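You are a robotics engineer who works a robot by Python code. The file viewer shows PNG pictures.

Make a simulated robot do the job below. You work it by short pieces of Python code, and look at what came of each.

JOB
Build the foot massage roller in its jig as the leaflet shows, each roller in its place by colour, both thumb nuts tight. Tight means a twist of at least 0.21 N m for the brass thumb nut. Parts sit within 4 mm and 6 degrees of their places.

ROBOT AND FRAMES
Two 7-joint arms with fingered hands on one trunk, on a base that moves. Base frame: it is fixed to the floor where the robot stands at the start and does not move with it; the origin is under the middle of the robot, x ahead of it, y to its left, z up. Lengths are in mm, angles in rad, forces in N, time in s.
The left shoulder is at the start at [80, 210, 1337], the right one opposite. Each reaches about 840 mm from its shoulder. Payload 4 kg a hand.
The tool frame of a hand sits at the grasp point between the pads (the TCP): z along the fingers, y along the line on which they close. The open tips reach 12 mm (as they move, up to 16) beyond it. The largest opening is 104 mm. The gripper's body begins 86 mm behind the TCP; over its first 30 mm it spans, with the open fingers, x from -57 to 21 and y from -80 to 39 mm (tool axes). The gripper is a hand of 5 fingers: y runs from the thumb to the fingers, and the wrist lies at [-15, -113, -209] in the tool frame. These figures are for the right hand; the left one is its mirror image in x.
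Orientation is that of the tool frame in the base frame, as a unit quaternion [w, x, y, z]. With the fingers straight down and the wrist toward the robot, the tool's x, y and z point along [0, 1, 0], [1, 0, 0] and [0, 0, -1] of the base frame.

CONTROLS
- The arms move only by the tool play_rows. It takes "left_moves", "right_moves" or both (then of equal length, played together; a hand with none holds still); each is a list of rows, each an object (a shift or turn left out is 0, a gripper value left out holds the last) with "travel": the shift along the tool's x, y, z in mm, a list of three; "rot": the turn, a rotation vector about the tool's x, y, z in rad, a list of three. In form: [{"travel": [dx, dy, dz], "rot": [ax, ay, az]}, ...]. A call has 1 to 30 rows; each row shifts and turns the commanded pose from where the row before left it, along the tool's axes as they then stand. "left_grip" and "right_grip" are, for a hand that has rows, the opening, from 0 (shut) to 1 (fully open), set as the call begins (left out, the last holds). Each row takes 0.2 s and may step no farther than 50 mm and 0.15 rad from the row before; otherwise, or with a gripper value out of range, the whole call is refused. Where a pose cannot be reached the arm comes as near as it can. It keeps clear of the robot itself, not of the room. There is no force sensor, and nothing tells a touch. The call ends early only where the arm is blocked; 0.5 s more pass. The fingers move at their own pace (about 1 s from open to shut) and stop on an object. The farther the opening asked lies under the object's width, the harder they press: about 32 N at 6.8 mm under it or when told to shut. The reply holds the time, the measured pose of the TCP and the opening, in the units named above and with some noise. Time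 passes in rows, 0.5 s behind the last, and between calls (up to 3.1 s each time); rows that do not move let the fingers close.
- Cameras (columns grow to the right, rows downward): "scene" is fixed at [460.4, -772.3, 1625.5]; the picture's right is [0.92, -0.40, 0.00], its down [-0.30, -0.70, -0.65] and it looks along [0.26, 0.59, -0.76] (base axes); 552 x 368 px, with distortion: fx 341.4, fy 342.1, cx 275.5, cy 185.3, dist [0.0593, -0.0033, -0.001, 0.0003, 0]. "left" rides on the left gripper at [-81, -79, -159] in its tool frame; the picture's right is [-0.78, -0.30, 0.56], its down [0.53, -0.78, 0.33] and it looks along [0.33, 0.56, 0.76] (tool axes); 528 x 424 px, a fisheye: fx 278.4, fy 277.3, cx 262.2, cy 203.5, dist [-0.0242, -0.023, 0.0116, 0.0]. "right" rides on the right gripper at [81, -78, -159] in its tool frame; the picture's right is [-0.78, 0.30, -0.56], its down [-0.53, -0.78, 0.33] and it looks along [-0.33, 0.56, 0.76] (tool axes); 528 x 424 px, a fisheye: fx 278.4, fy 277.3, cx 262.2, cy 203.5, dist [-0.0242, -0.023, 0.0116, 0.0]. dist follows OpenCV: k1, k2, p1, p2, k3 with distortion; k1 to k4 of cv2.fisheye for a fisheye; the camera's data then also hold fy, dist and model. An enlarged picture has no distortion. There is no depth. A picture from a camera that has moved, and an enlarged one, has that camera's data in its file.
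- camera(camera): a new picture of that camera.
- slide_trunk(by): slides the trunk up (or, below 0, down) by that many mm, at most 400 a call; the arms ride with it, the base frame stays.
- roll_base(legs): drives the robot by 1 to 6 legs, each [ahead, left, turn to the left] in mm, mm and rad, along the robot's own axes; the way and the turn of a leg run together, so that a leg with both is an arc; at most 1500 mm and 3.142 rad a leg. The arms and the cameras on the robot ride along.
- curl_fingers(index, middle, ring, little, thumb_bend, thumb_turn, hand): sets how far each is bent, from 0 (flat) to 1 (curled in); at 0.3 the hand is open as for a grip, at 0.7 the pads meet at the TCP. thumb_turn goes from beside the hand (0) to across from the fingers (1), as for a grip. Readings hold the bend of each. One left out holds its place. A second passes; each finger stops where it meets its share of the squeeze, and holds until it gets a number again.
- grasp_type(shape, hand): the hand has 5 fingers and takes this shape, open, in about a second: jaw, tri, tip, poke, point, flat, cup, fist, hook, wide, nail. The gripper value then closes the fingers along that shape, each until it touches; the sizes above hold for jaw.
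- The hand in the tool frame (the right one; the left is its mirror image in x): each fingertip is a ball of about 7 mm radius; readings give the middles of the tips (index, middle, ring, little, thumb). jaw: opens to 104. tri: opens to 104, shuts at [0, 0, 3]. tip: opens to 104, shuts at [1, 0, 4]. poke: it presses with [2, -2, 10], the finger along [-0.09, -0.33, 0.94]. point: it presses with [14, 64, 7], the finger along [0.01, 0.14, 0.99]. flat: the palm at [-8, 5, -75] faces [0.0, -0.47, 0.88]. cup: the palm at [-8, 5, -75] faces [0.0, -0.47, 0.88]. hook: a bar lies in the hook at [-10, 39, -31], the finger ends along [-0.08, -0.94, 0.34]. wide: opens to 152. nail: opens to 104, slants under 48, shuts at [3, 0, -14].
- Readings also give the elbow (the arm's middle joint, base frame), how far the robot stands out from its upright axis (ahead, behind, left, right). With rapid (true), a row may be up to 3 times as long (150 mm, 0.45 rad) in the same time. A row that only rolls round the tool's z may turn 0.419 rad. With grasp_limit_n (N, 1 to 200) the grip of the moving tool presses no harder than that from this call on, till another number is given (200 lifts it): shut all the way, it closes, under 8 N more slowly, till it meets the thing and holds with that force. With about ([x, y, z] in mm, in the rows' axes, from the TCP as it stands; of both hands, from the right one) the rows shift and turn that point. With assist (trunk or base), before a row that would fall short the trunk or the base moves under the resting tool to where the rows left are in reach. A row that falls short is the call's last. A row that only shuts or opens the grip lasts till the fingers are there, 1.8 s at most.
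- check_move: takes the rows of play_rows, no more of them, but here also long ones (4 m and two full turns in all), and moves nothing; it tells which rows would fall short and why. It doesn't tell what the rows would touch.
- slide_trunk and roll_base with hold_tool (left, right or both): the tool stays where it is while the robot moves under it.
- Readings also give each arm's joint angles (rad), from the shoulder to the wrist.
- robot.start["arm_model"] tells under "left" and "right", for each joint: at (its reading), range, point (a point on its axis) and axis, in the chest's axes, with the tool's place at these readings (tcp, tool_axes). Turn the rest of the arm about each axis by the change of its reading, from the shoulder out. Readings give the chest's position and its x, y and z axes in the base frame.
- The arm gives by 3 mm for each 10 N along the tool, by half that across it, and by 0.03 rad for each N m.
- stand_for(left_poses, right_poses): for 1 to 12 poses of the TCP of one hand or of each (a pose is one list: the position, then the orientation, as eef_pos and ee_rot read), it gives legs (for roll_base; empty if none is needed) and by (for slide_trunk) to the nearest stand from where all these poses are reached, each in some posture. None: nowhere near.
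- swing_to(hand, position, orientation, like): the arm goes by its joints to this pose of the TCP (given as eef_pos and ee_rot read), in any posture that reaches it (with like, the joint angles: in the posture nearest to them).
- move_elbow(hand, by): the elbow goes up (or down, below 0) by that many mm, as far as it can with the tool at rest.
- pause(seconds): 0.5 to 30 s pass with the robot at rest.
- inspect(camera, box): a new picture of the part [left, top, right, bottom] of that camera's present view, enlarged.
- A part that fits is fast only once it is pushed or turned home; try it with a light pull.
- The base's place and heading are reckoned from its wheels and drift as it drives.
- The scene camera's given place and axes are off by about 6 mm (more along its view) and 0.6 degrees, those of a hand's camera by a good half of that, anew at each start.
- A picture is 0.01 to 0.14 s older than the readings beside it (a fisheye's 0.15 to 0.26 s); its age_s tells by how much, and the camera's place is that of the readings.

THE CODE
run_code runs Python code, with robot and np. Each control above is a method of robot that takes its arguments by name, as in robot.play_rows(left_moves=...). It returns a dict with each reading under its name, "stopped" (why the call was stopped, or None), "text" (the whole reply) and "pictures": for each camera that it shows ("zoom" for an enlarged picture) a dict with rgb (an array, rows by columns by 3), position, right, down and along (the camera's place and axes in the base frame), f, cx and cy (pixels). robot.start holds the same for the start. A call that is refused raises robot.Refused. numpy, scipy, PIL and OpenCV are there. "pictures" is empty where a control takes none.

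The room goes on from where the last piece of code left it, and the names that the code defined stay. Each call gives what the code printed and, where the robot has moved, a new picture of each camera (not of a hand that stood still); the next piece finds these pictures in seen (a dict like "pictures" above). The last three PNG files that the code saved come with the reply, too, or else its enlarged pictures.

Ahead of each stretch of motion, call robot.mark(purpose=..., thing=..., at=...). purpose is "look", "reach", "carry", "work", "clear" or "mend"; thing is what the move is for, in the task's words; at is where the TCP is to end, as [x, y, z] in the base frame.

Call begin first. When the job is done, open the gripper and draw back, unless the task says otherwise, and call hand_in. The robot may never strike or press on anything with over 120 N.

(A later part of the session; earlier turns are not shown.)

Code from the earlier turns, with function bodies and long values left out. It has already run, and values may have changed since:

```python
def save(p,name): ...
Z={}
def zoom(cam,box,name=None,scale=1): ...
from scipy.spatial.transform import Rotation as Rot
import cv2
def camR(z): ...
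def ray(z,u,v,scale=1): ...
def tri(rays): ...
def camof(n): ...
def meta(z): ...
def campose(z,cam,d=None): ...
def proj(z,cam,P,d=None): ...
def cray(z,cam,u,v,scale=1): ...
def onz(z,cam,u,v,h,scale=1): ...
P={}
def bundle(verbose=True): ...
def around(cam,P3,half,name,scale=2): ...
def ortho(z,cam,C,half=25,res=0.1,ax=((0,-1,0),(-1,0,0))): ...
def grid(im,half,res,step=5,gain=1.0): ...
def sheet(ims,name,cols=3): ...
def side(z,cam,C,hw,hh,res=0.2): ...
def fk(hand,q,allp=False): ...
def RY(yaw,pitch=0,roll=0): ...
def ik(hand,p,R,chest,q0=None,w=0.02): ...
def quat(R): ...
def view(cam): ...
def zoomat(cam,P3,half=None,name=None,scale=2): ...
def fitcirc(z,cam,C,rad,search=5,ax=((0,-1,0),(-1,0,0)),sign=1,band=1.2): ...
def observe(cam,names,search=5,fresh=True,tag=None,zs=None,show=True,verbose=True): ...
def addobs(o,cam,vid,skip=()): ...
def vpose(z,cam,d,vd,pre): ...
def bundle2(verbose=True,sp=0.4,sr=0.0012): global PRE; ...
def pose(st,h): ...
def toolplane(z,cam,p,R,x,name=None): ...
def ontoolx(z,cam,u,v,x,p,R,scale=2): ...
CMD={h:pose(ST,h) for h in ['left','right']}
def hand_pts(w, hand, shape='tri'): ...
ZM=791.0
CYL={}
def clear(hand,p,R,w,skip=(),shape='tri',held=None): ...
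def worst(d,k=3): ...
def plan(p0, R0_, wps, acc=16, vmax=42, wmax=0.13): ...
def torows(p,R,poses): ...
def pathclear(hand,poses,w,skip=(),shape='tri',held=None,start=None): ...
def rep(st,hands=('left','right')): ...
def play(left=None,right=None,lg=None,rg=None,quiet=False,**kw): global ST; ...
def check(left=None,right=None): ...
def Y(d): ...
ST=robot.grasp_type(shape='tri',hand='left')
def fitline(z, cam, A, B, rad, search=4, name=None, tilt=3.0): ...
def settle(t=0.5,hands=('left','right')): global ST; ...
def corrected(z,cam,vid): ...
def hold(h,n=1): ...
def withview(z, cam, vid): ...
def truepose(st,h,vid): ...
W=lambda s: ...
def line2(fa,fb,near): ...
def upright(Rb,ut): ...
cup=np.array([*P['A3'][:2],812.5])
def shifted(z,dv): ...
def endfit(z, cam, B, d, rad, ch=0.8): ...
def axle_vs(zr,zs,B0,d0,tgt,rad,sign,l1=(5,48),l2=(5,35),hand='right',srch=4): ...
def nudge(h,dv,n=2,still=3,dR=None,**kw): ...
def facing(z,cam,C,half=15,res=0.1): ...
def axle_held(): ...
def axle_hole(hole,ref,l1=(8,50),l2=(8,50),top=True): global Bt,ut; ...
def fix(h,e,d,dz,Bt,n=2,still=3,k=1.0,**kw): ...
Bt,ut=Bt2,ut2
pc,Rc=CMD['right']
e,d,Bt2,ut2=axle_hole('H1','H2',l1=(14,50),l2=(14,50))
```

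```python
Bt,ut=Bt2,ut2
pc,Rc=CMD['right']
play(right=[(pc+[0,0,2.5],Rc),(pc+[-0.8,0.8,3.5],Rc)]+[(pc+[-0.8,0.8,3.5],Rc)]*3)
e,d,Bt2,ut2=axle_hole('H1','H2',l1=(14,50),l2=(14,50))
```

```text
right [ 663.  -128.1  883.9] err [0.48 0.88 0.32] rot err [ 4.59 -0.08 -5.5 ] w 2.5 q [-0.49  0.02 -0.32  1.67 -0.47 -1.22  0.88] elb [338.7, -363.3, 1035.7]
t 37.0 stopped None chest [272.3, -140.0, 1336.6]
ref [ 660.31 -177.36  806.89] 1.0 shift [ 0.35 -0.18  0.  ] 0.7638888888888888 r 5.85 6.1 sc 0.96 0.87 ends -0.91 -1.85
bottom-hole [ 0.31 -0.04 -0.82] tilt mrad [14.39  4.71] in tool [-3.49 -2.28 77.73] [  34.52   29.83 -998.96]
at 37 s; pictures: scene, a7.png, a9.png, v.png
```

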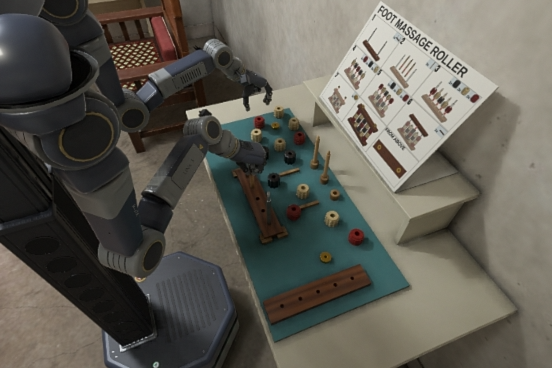

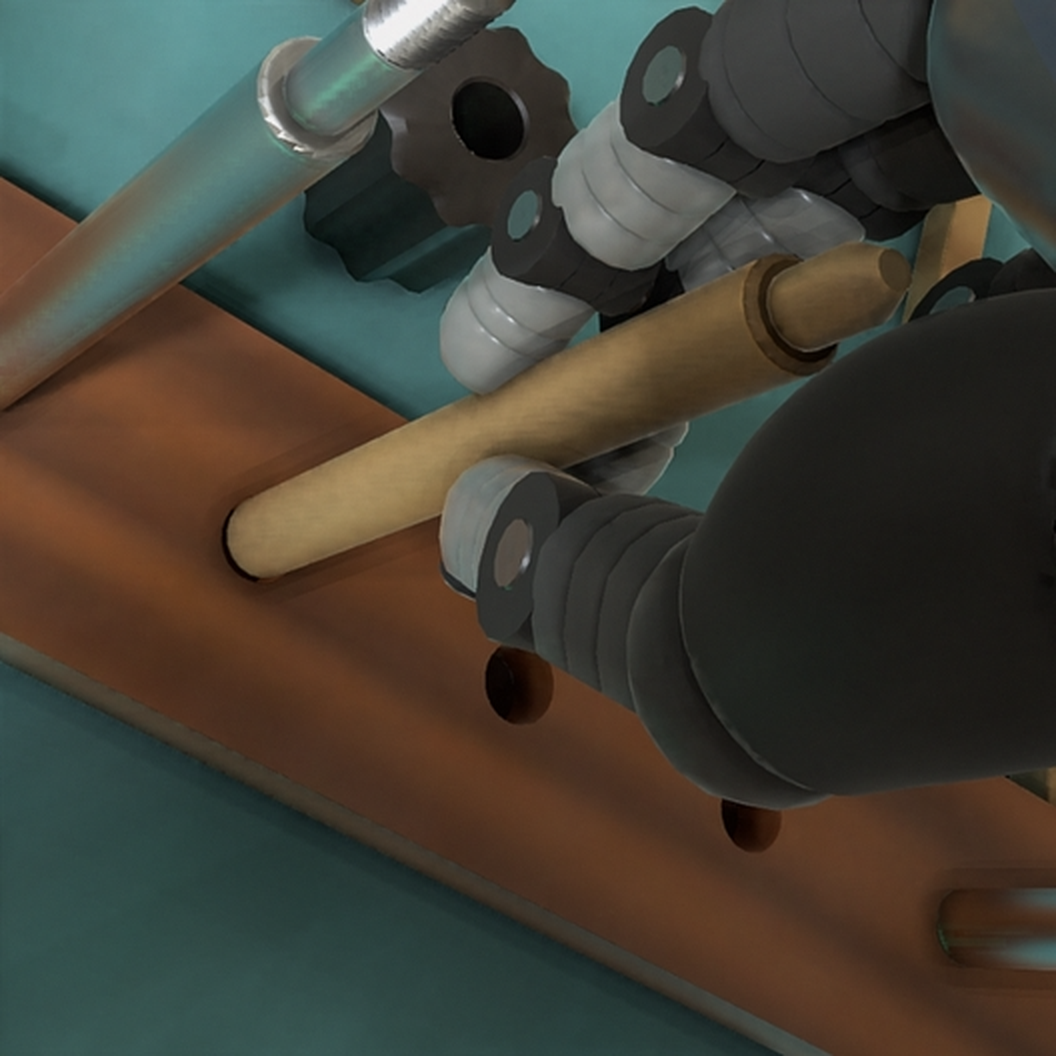

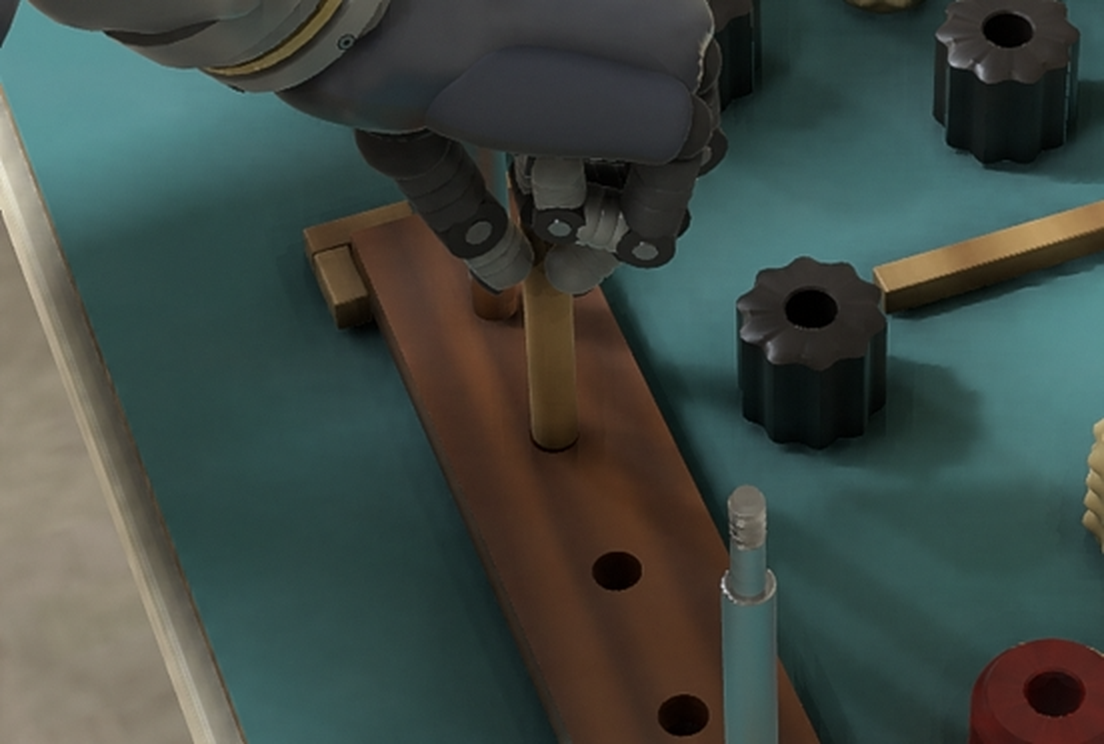

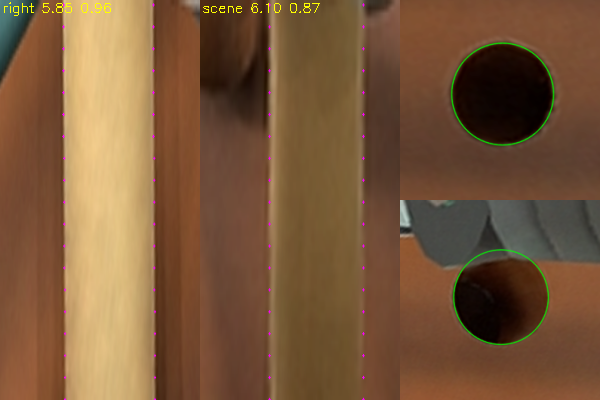

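```python
Bt,ut=Bt2,ut2
robot.mark(purpose='work',thing='wooden axle',at=[662,-129,872])
pc,Rc=CMD['right']
ps=[(pc+np.array(v),Rc) for v in [(-0.6,0,-1.5),(-1.2,-0.2,-4),(-1.5,-0.3,-7),(-1.5,-0.3,-10)]]
play(right=ps+[ps[-1]]*2)
e,d,_,_=axle_hole('H1','H2',l1=(24,55),l2=(22,50))
def axle_top(zr,hand='right'):
    pass
print(ST['right_fingertips'])
```

```text
right [ 661.8 -130.1  874.1] err [ 0.78 -0.82  0.52] rot err [ 4.59 -0.08 -5.5 ] w 2.5 q [-0.49  0.01 -0.32  1.65 -0.48 -1.19  0.89] elb [336.4, -366.7, 1035.5]
t 38.3 stopped None chest [272.3, -140.0, 1336.6]
ref [ 660.31 -177.35  806.89] 1.0 shift [ 1.41 -0.26  0.  ] 0.5972222222222222 r 6.09 6.12 sc 0.88 0.8 ends 8.62 1.56
bottom-hole [-0.27 -0.42 -5.52] tilt mrad [ 0.9  -3.93] in tool [-1.63 -2.65 72.68] [  25.81   16.39 -999.53]
[[9.3, 9.3, 3.8], [-8.8, 4.9, 4.5], [-24.4, -5.7, -63.1], [-36.7, -7.3, -68.8], [0.7, -11.4, 3.4]]
at 38 s; pictures: scene, right, a7.png, a9.png, v.png
```

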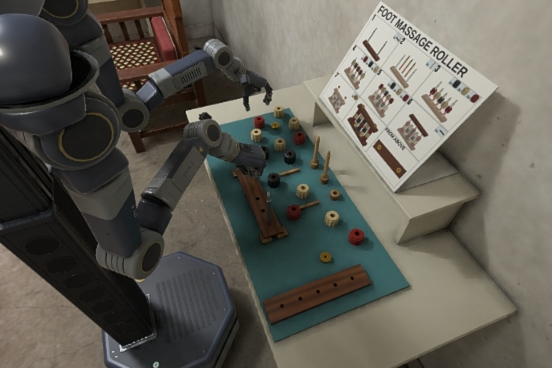

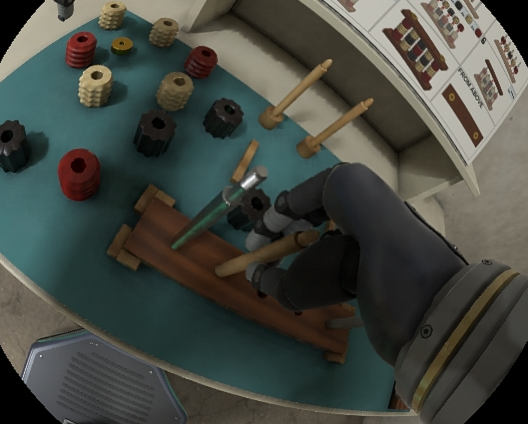

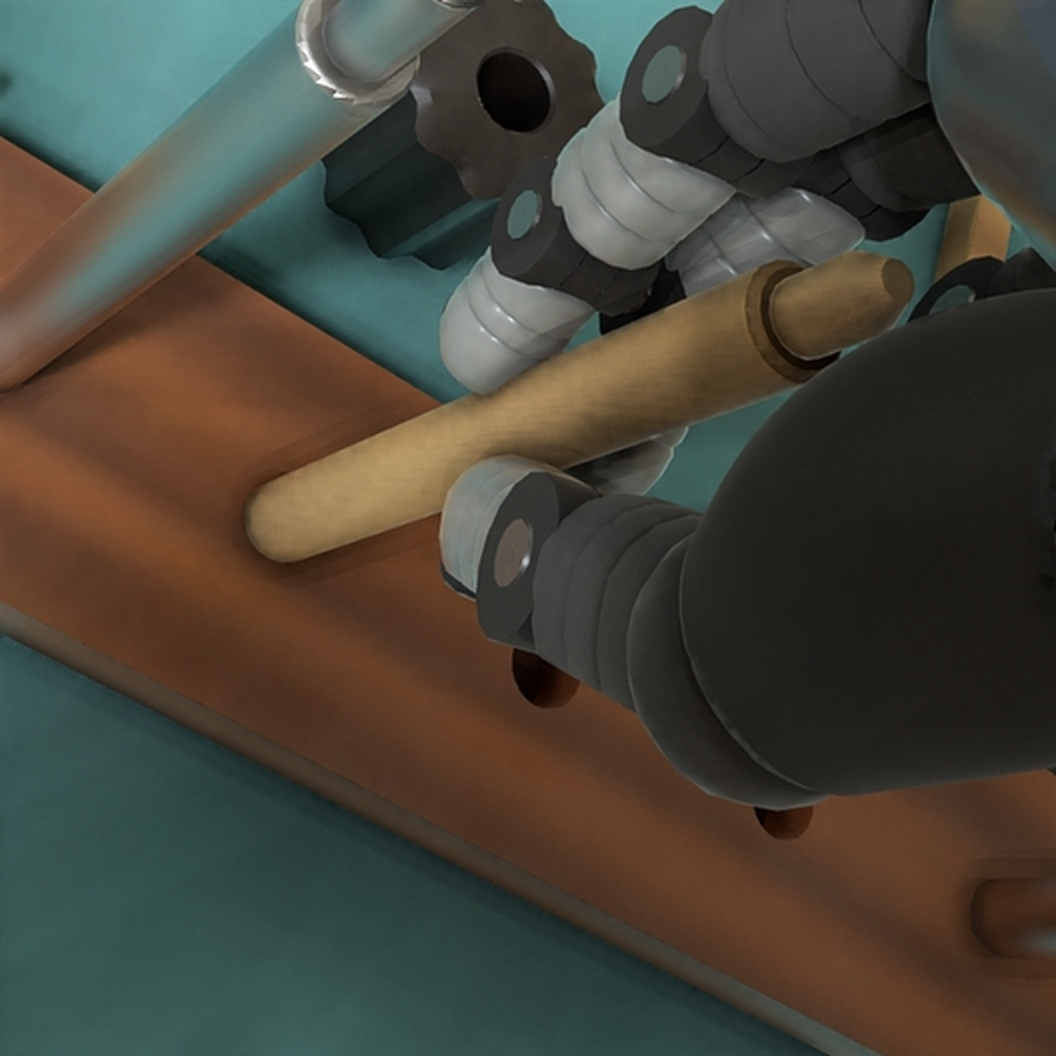

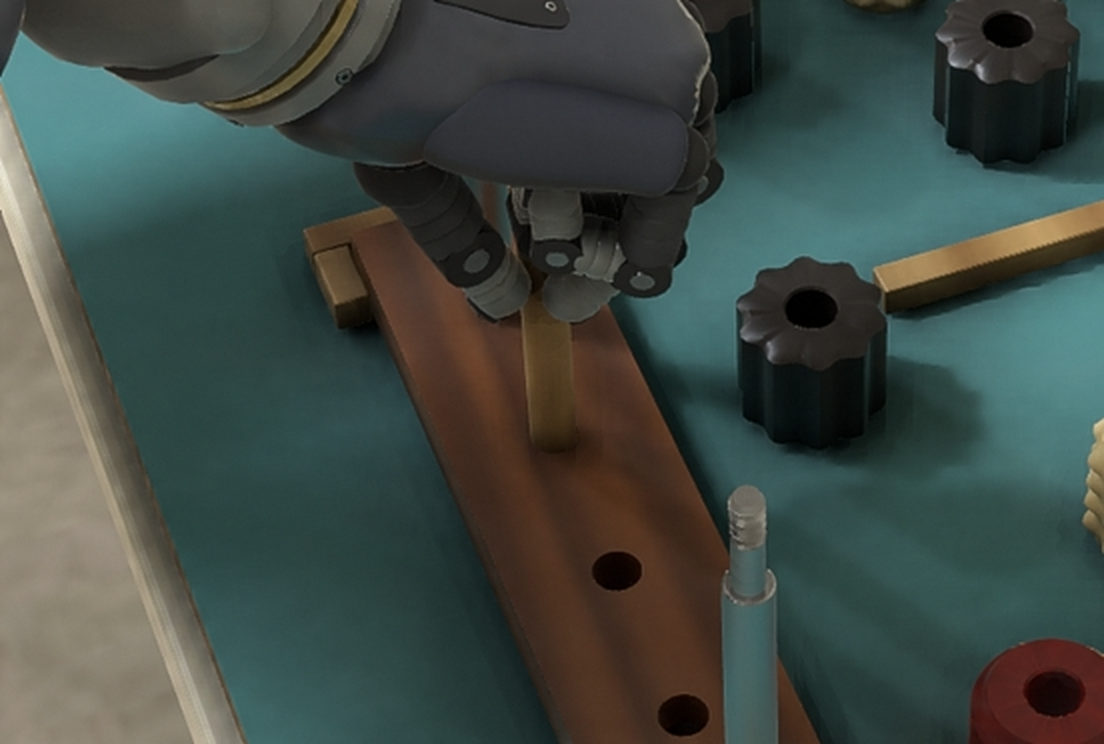

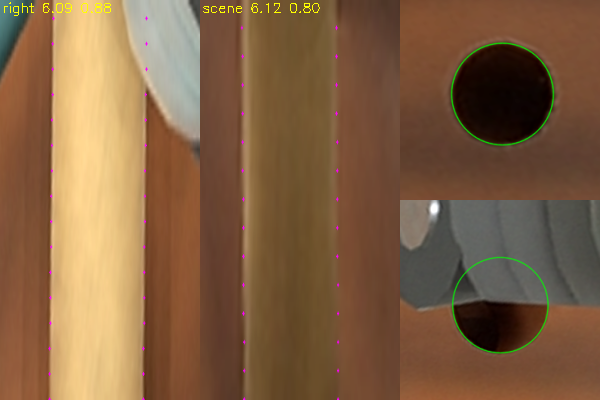

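```python
pc,Rc=CMD['right']
ps=[(pc+np.array(v),Rc) for v in [(0,0,-2.5),(0,0,-5),(0,0,-7.5)]]
play(right=ps+[ps[-1]]*2)
zr=zoom('right',[185,190,335,340],'a7',2); zs=zoomat('scene',P['H1']+[0,0,25],46,'a9')
```

```text
right [ 663.1 -130.2  870.3] err [ 2.08 -0.92  4.22] rot err [-1.09 -2.94 -2.75] w 1.5 q [-0.49  0.01 -0.32  1.63 -0.48 -1.18  0.9 ] elb [339.4, -365.3, 1036.2]
t 39.5 stopped None chest [271.8, -140.0, 1336.7]
at 40 s; pictures: scene, right, a7.png, a9.png
```

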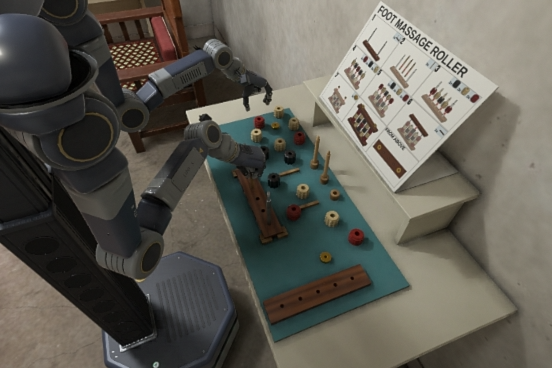

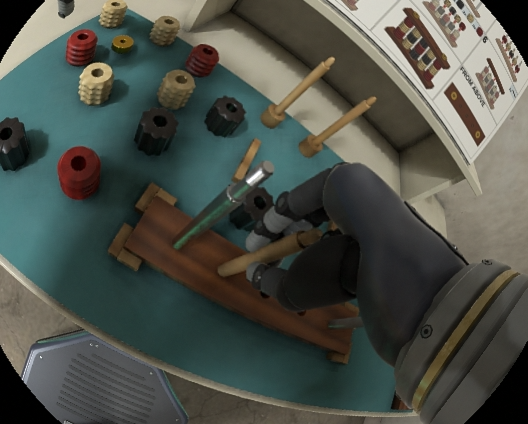

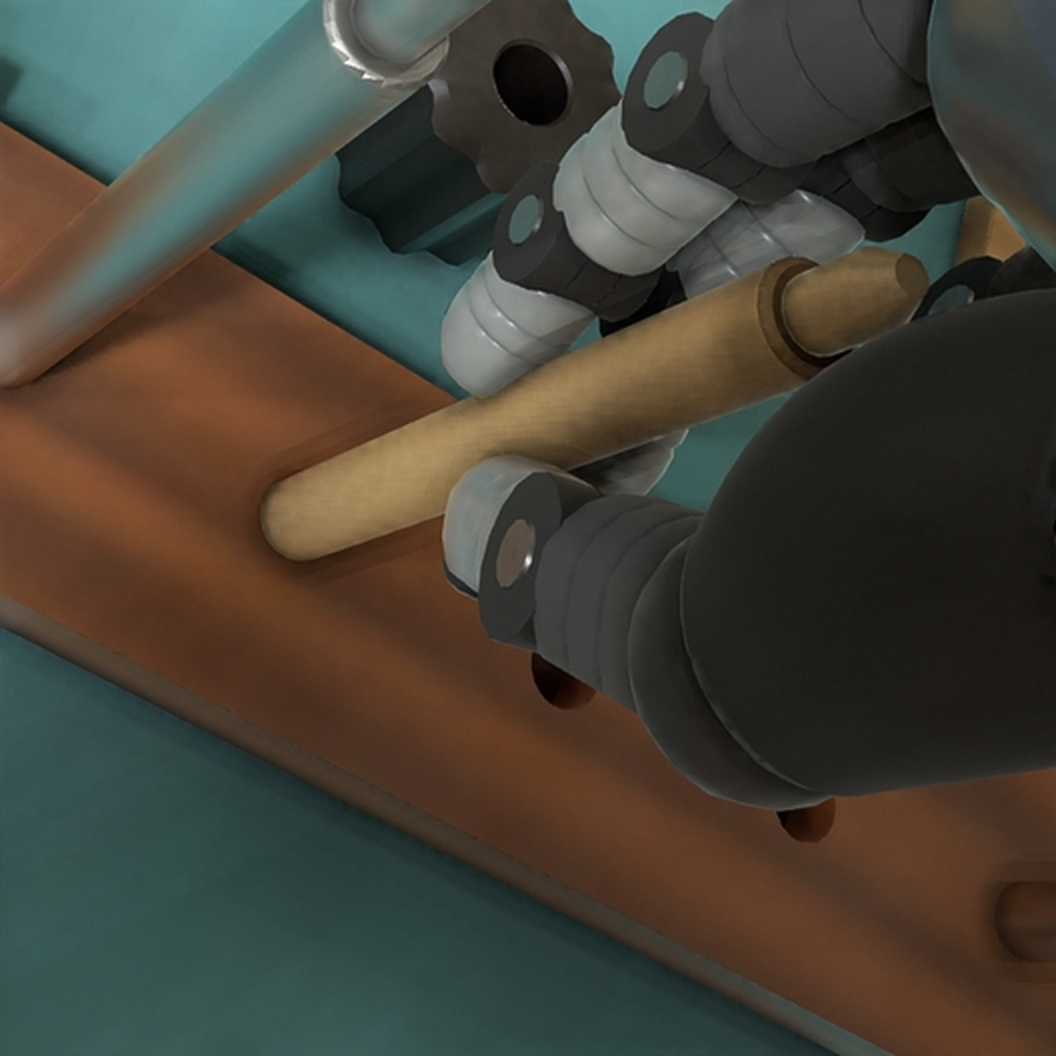

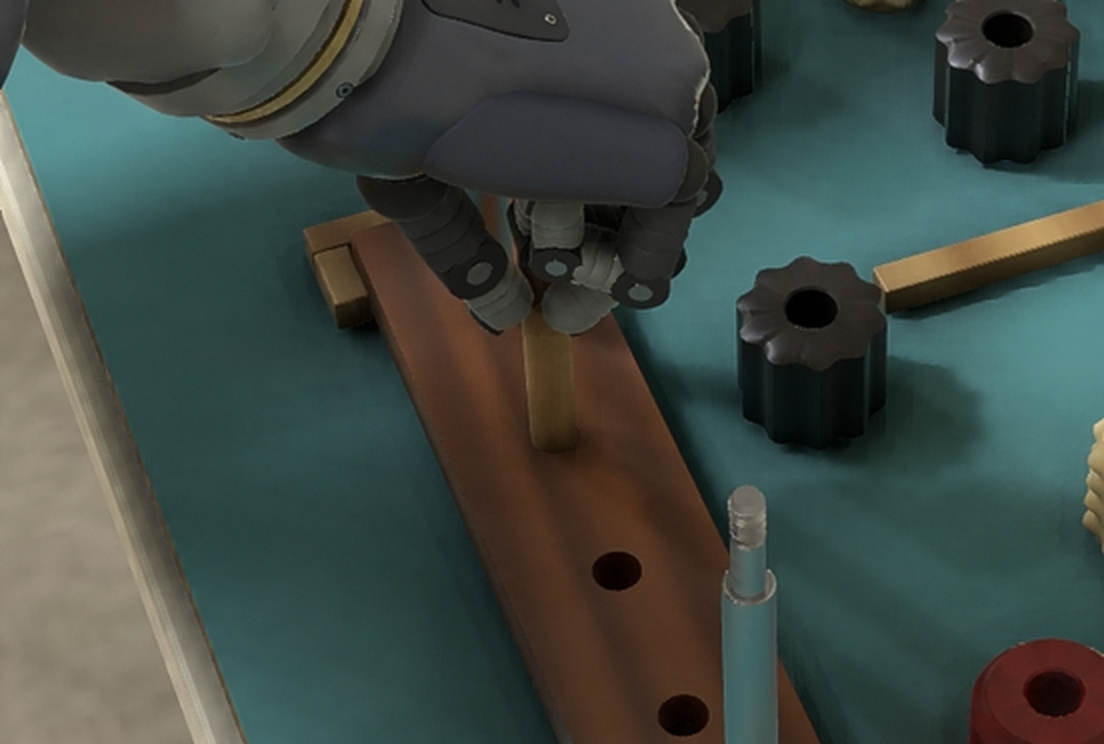

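```python
pc,Rc=CMD['right']
ps=[(pc+np.array(v),Rc) for v in [(0.3,0.3,3.5),(0.6,0.5,7)]]
play(right=ps+[ps[-1]]*2)
zr=zoom('right',[185,190,335,340],'a8',2); zs=zoomat('scene',P['H1']+[0,0,25],46,'a9')
print(fitcirc(zs,'scene',P['H2'],6.25,3)[:3],fitcirc(zs,'scene',P['H3'],6.25,3)[:3])
```

```text
right [ 662.6 -129.6  873.9] err [ 0.98 -0.82  0.82] rot err [-2.52 -1.57  0.08] w 1.0 q [-0.49  0.01 -0.32  1.64 -0.48 -1.19  0.89] elb [339.4, -365.3, 1036.2]
t 40.5 stopped None chest [272.2, -140.0, 1336.6]
(array([ 660.3 , -177.34,  806.89]), np.float64(6.23254761548995), np.float64(1.0)) (array([ 658.68, -225.27,  806.91]), np.float64(6.256868945088806), np.float64(1.0))
at 40 s; pictures: scene, right, a8.png, a9.png
```

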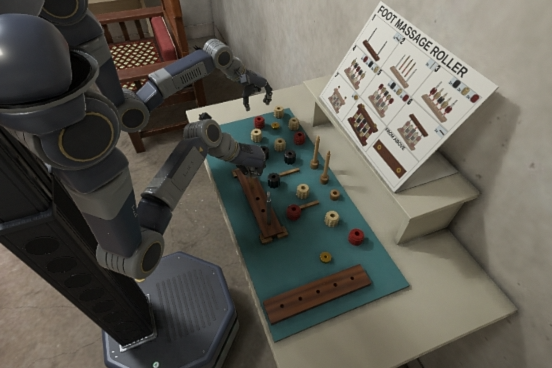

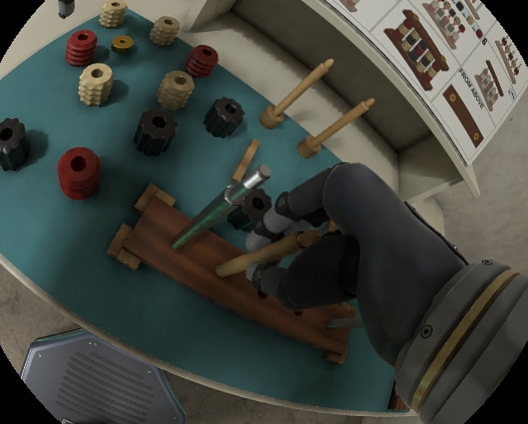

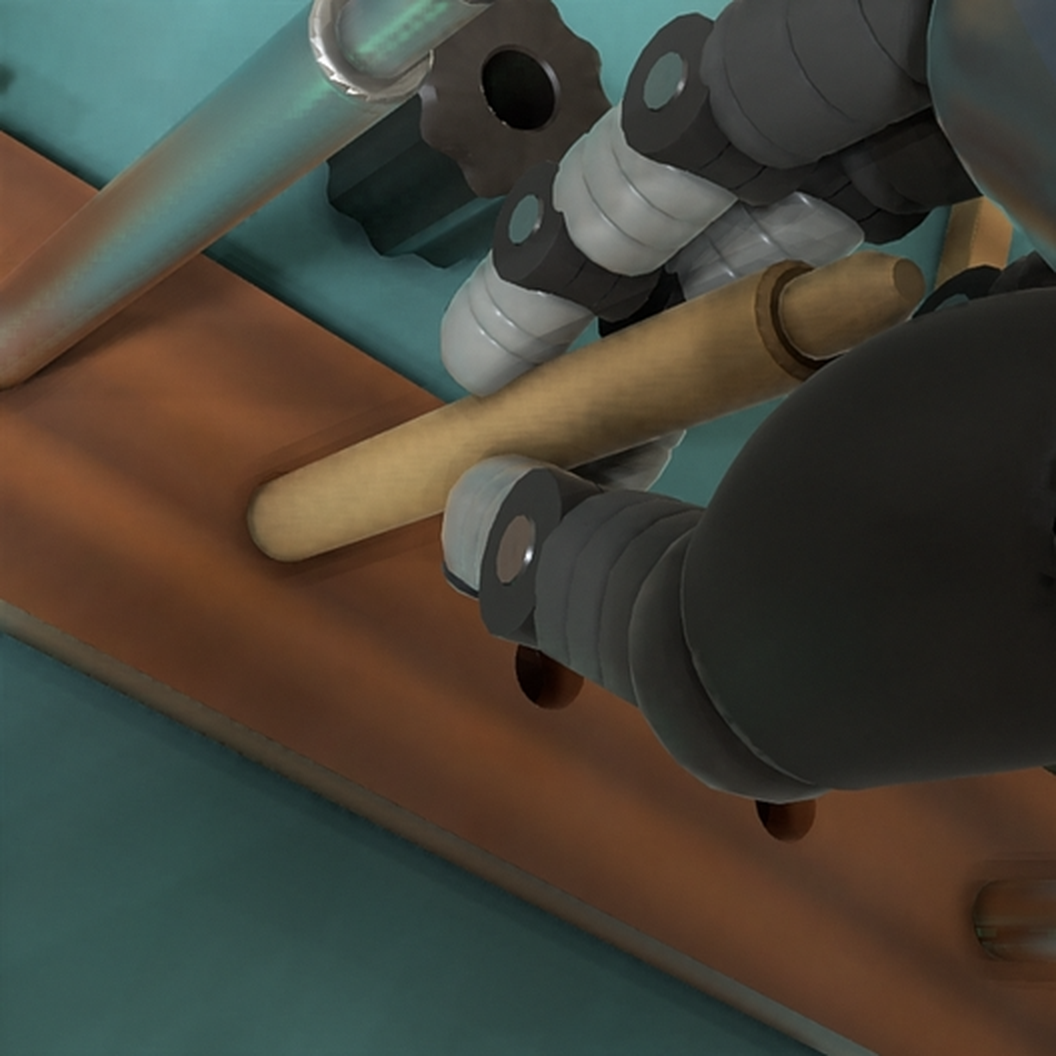

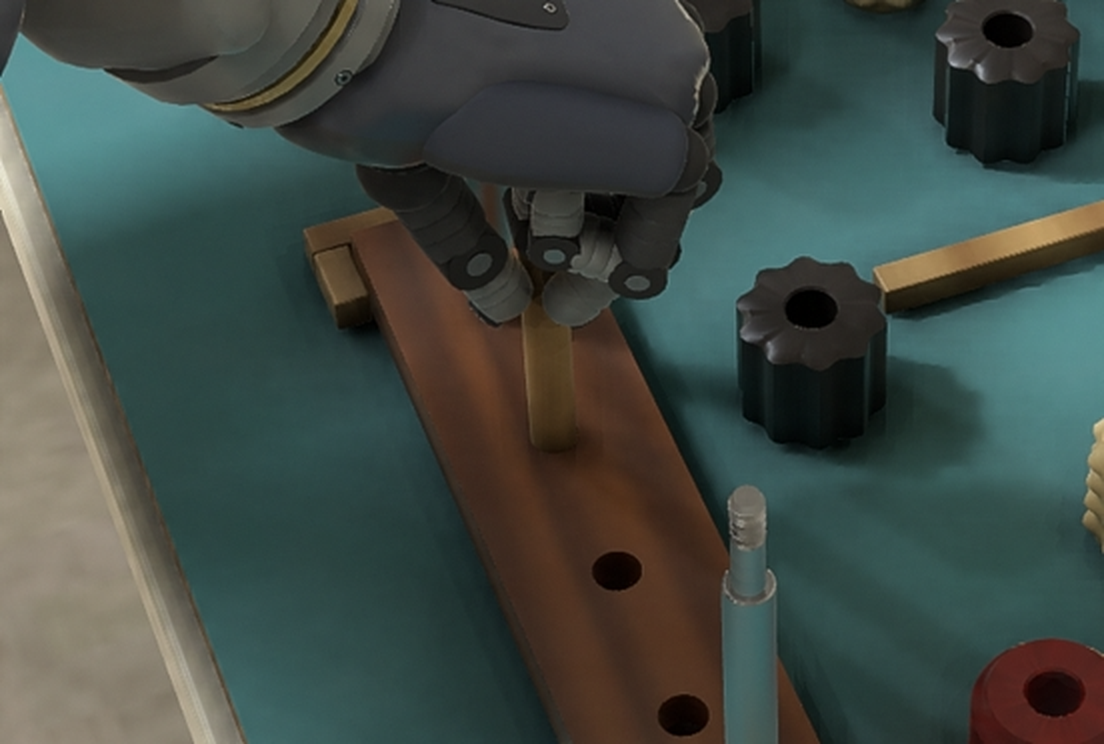

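```python
zr2=zoom('right',[215,150,345,280],'a5',2)
def ringz(z,cam,xy,z0,rad,rng=6,name=None,sign=None):
    ims=[]
    for dz in (-2,0,2):
        im=ortho(z,cam,[xy[0],xy[1],z0+dz],12,0.08); im=np.clip(im*1.5,0,255).astype(np.uint8); n=im.shape[0]
        for r_ in rad: cv2.circle(im,((n-1)*8,(n-1)*8),int(r_/0.08*16),(255,0,255),1,cv2.LINE_AA,4)
        cv2.putText(im,'%.1f'%(z0+dz),(2,14),0,0.5,(255,255,0)); ims.append(im)
    return ims
p,R=pose(ST,'right')
a=fitcirc(zs,'scene',P['H2'],6.25,3)[0]; oo=observe('right',['K4','K3','K2','R3'],search=4,show=False)
sh=-np.mean([oo[k][2]-P[k] for k in oo],0); print(sh)
zr2=shifted(zr2,sh); zA=shifted(Z['a7'],sh)
sheet(ringz(zr2,'right',P['SL'][:2],917,[4,6])+ringz(zr2,'right',P['H1'][:2],920,[4,6]),'v',3)
```

```text
right K4 d [ 0.01 -0.13] R 6.82 inl 0.85 sc 0.35 True
right K3 d [0.17 0.02] R 6.78 inl 0.96 sc 0.35 True
right K2 d [ 0.43 -0.24] R 6.82 inl 0.96 sc 0.35 True
right R3 d [-0.03  0.25] R 7.09 inl 0.60 sc 0.35 False
[-0.2   0.11 -0.  ]
at 40 s; pictures: a5.png, v.png
```

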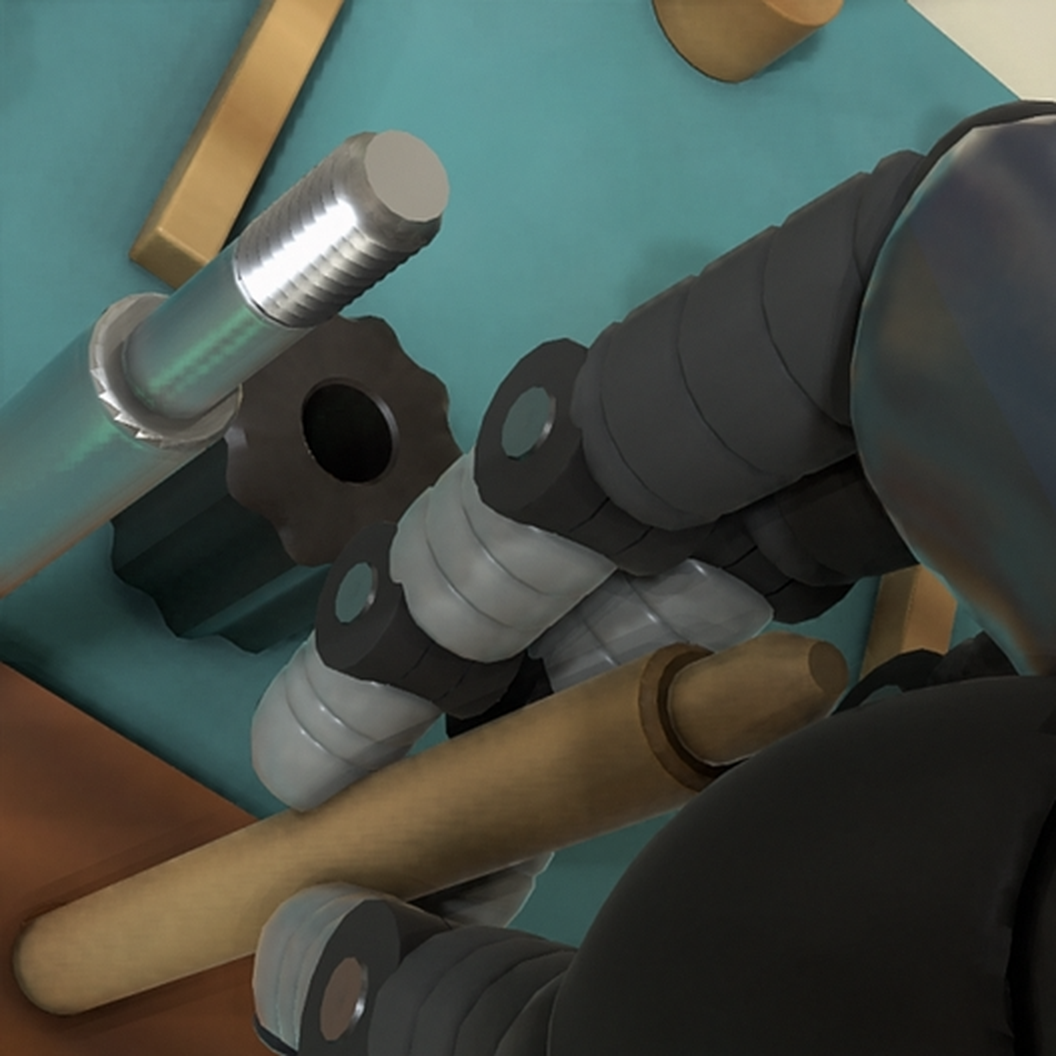

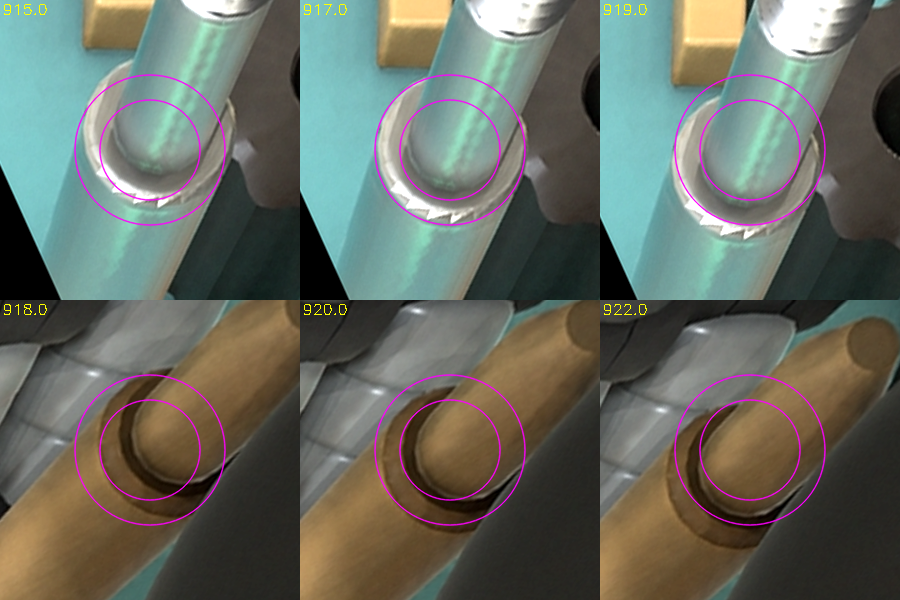

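```python
z3=Z['a3']
ims=[]
for hn in ['H1','H2']:
    c=fitcirc(z3,'right',P[hn],6.25,4)[0]
    for dz in (8,10,12,14,16):
        im=ortho(z3,'right',c-[0,0,dz],10,0.08); im=np.clip((im/255.)**.5*330,0,255).astype(np.uint8); n=im.shape[0]
        for t in np.linspace(0,6.28,36): cv2.circle(im,(int(round((n-1)/2+6.25/.08*np.cos(t))),int(round((n-1)/2+6.25/.08*np.sin(t)))),1,(0,255,255),-1)
        cv2.putText(im,'%d'%dz,(2,14),0,0.5,(255,255,0)); ims.append(im)
sheet(ims,'v',5)
```

```text
at 40 s; pictures: v.png
```

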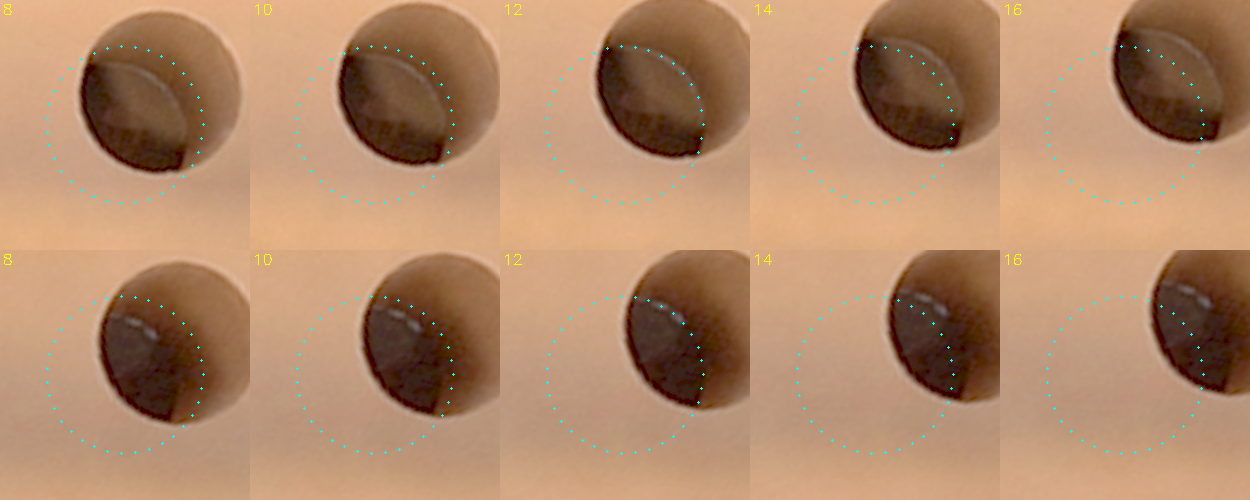

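```python
print(ST['right_fingertips'])
pc,Rc=CMD['right']
ps=[(pc+np.array(v),Rc) for v in [(-0.3,0,-4),(-0.8,0,-8.5)]]
play(right=ps)
print(ST['right_fingertips'])
pc,Rc=CMD['right']
robot.mark(purpose='clear',thing='wooden axle',at=[665,-132,945])
play(right=[(pc+[0.5,0,3.5],Rc)]*2,rg=34,grasp_limit_n=200)
print(ST['right_fingertips'])
zr=zoom('right',[185,190,335,340],'a8',2)
CYL['X1']=(P['H1'][:2].copy(),6,ZM,931)
a=P['A2']+[0.6,0.3,0]
pc,Rc=CMD['right']
pr=plan(pc,Rc,[(pc+[0,-3,82],Y(0),40,25),([780,-190,950],Y(0),42,50),([a[0]-8,a[1]-38,875],Y(0),36,20),([a[0],a[1]-20,866],Y(0),20,8),([a[0]+1.5,a[1]-0.5,866],Y(0),14)])
print(len(pr),pathclear('right',pr,32))
```

```text
[[9.3, 9.3, 3.8], [-9.1, 4.6, 3.8], [-25.2, -3.9, -64.5], [-36.8, -4.4, -69.9], [-0.8, -10.5, 2.6]]
right [ 661.3 -129.9  867.6] err [ 0.48 -1.12  3.02] rot err [ 1.72 -5.81  0.06] w 1.1 q [-0.49  0.   -0.32  1.63 -0.49 -1.16  0.9 ] elb [336.7, -365.0, 1037.5]
t 41.1 stopped None chest [272.0, -140.8, 1337.3]
[[9.3, 9.3, 3.8], [-8.7, 4.2, 3.0], [-25.2, -3.9, -64.5], [-36.8, -4.4, -69.9], [-0.8, -10.5, 2.6]]
right [ 661.1 -130.2  868. ] err [-0.22 -1.42 -0.08] rot err [-5.33 -1.53 -2.77] w 16.1 q [-0.49  0.01 -0.32  1.63 -0.49 -1.17  0.9 ] elb [336.7, -365.0, 1037.5]
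t 42.0 stopped None chest [272.8, -140.4, 1335.7]
[[8.5, 15.4, 4.3], [-8.1, 12.0, 3.0], [-24.6, -4.2, -64.1], [-36.7, -5.8, -68.5], [0.5, -17.1, 2.4]]
13 [('X1', 2.2), ('A2', 6.4), ('shelf', 7.7), ('leaflet', 24.4)]
at 42 s; pictures: scene, right, a8.png
```

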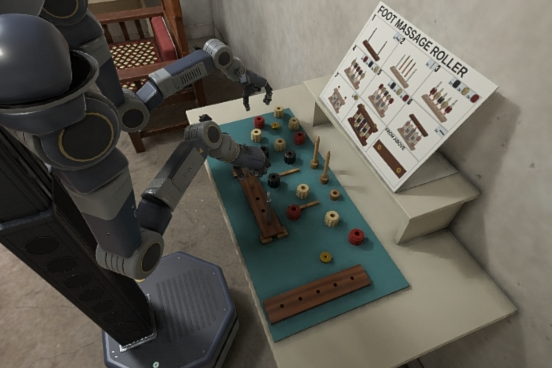

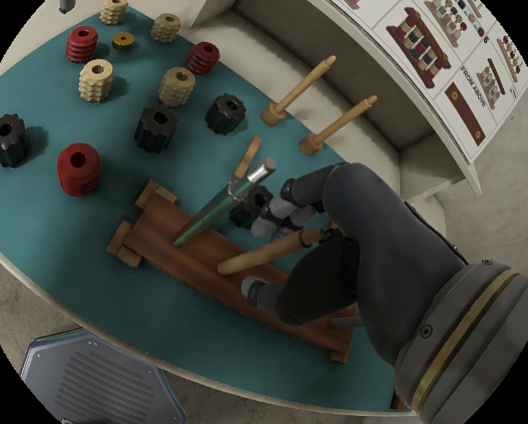

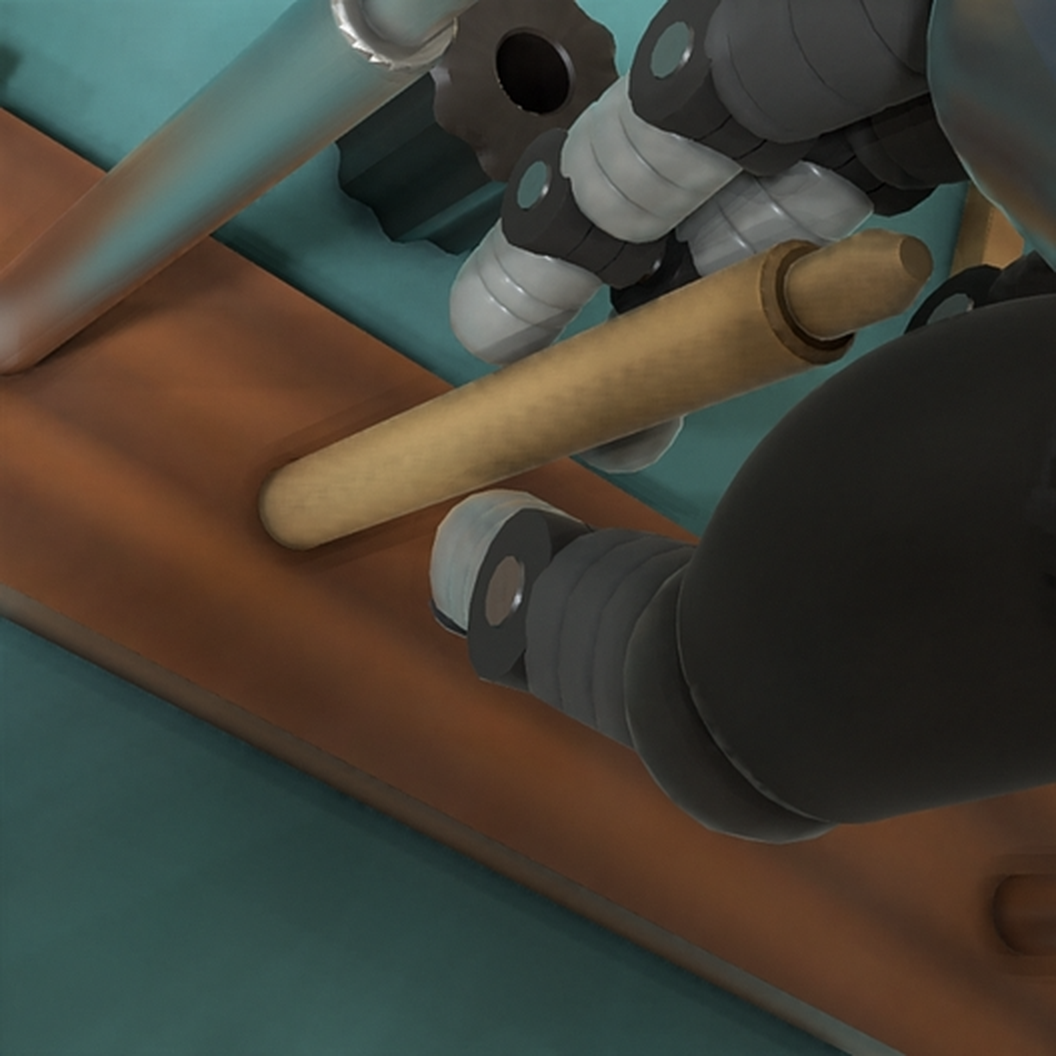

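```python
pr=plan(pc,Rc,[(pc+[0,-4,90],Y(0),42,22),([780,-190,952],Y(0),42,50),([a[0]-8,a[1]-38,875],Y(0),36,20),([a[0],a[1]-20,866],Y(0),20,8),([a[0]+1.5,a[1]-0.5,866],Y(0),14)])
print(len(pr),pathclear('right',pr,32))
robot.mark(purpose='reach',thing='wooden axle',at=[float(x) for x in pr[-1][0]])
play(right=pr+[pr[-1]]*3,rg=32)
def axle_cup(n):
    global cup
    p,R=pose(ST,'right'); cup=np.array([*P[n][:2],812.5])
    zr=zoom('right',[185,180,345,340],'a7',2); zs=zoomat('scene',cup+[0,0,35],46,'a9')
    B,d,a,sh=axle_vs(zr,zs,cup+[1,0,-22],np.array([0,0,1.]),cup,14,-1,l1=(38,100),l2=(38,60))
    G=B+d*(863-B[2])/d[2]; g=(G-sh-p)@R; print('axle in tool',g); return g
g=axle_cup('A2')
```

```text
13 [('A2', 6.2), ('X1', 6.2), ('shelf', 7.7), ('leaflet', 24.4)]
right [ 886.9 -185.3  867.2] err [ 1.11 -0.5   1.2 ] rot err [-7.07 -1.41  0.  ] w 33.0 q [-0.28  0.58 -0.14  0.93 -0.21 -0.92  0.49] elb [493.0, -317.2, 1077.0]
t 45.7 stopped None chest [274.4, -140.7, 1336.6]
target scene [ 885.02 -184.71  812.5 ] 13.704142078863516 0.6527777777777778 hand [ 885.31 -183.96  812.5 ] 13.75336400329207 0.8194444444444444
r 5.961044941094613 5.8509169214909065 sc 0.9195040123476019 0.8529640317469271 ends 3.2471922810837297 -9.19546376412818
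bottom-target [  0.27  -0.37 -24.97] tilt mrad [-4.92  2.43]
axle in tool [ 1.18 -1.69  4.19]
at 46 s; pictures: scene, right, a7.png, a9.png, v.png
```

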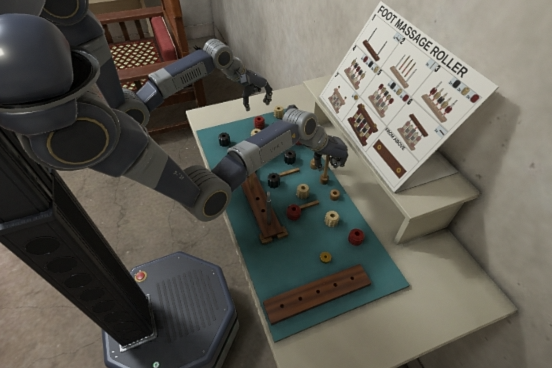

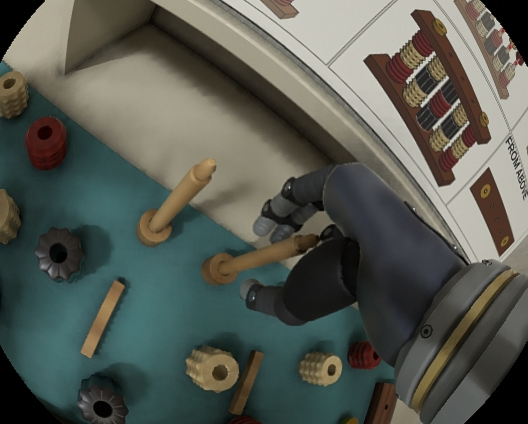

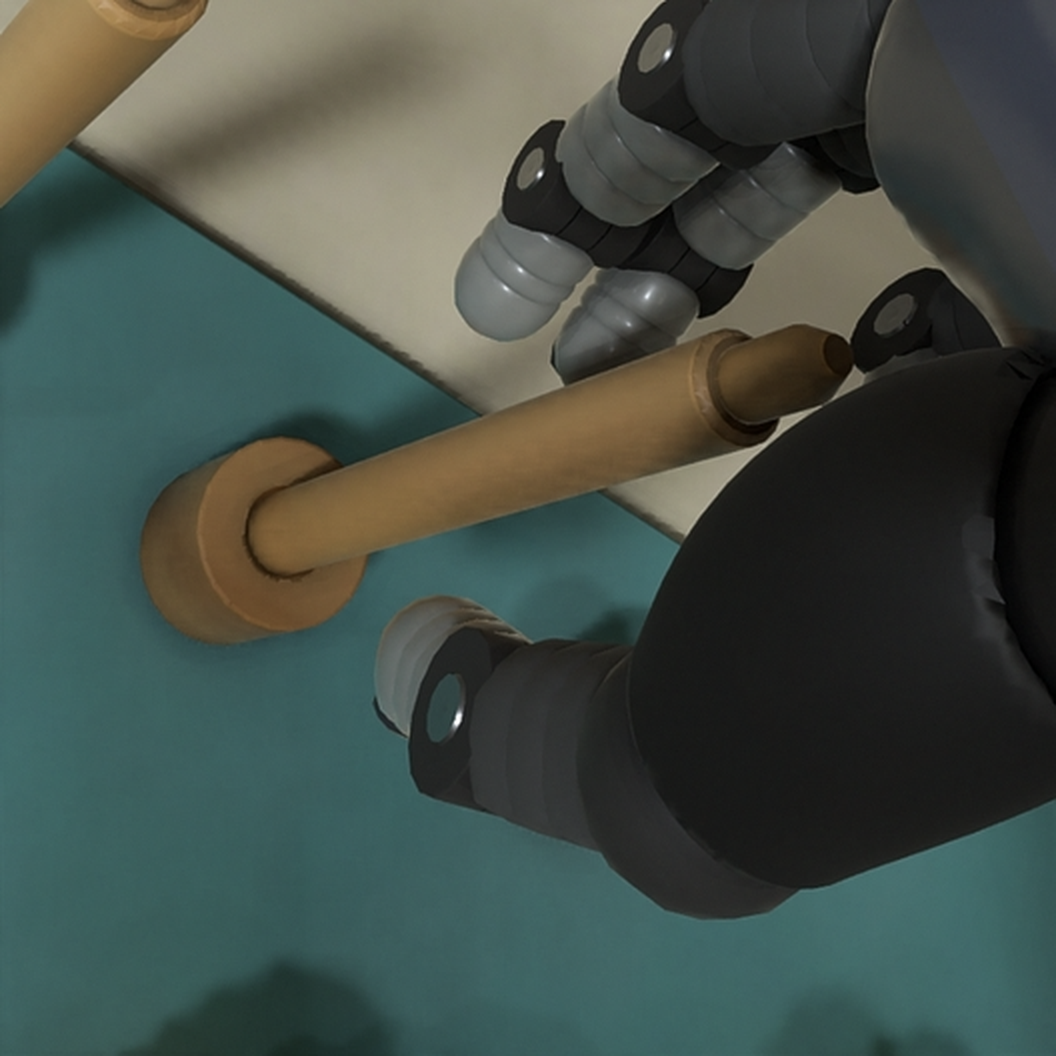

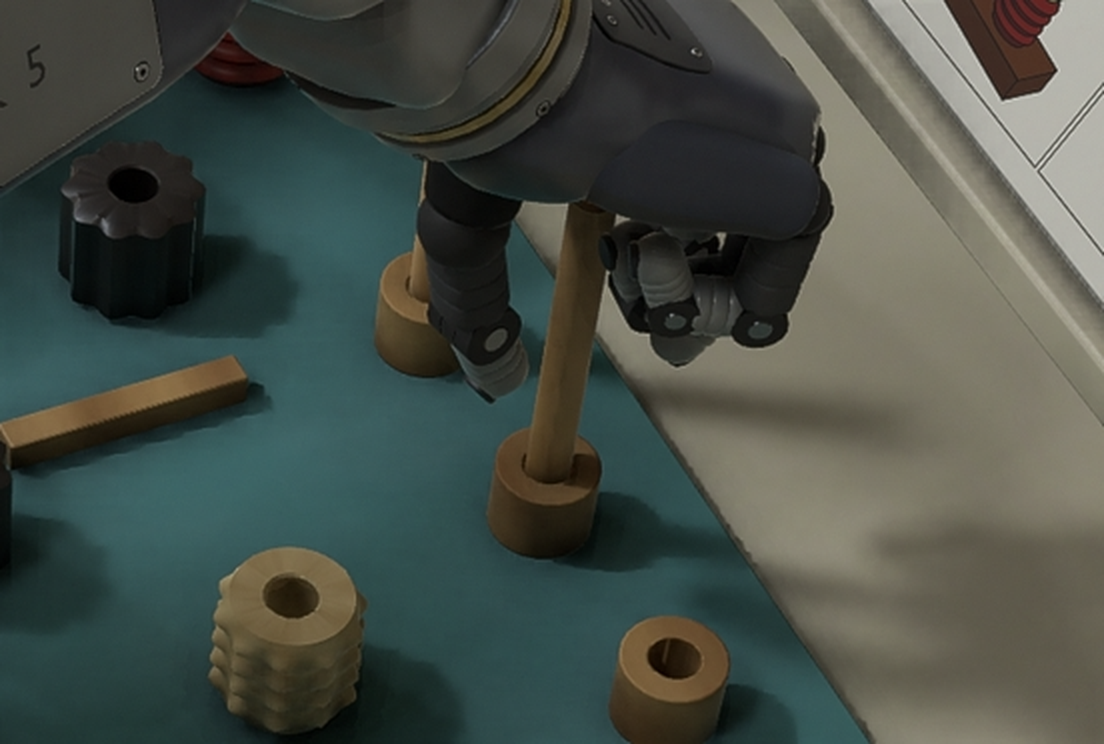

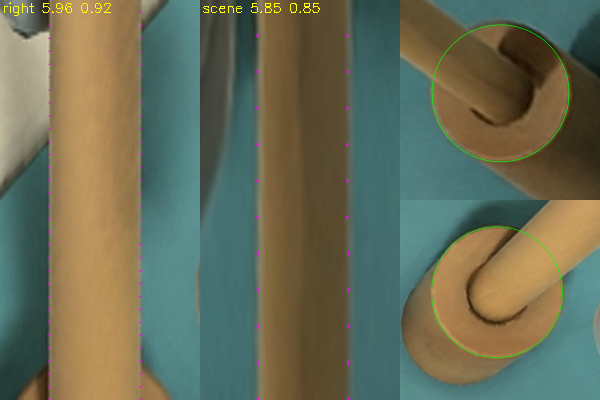

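```python
nudge('right',[-0.4,1.2,0],n=1,still=8,rg=0,grasp_limit_n=6)
print(ST['right_fingertips'],ST['right_bend'])
zr=zoom('right',[185,180,345,340],'a7',2)
```

```text
right [ 888.7 -185.7  868.6] err [ 3.31 -2.1   2.6 ] rot err [-4.24 -1.41  0.  ] w 2.7 q [-0.28  0.58 -0.14  0.93 -0.22 -0.92  0.5 ] elb [493.3, -313.7, 1075.0]
t 48.0 stopped None chest [274.4, -140.7, 1336.6]
[[9.0, 12.0, 3.2], [-9.2, 6.9, 3.1], [-25.5, -7.0, -60.2], [-36.7, -7.2, -66.1], [-1.1, -9.4, 2.3]] [0.66, 0.71, 0.98, 0.99, 0.69, 1.0]
at 48 s; pictures: scene, right, a7.png
```

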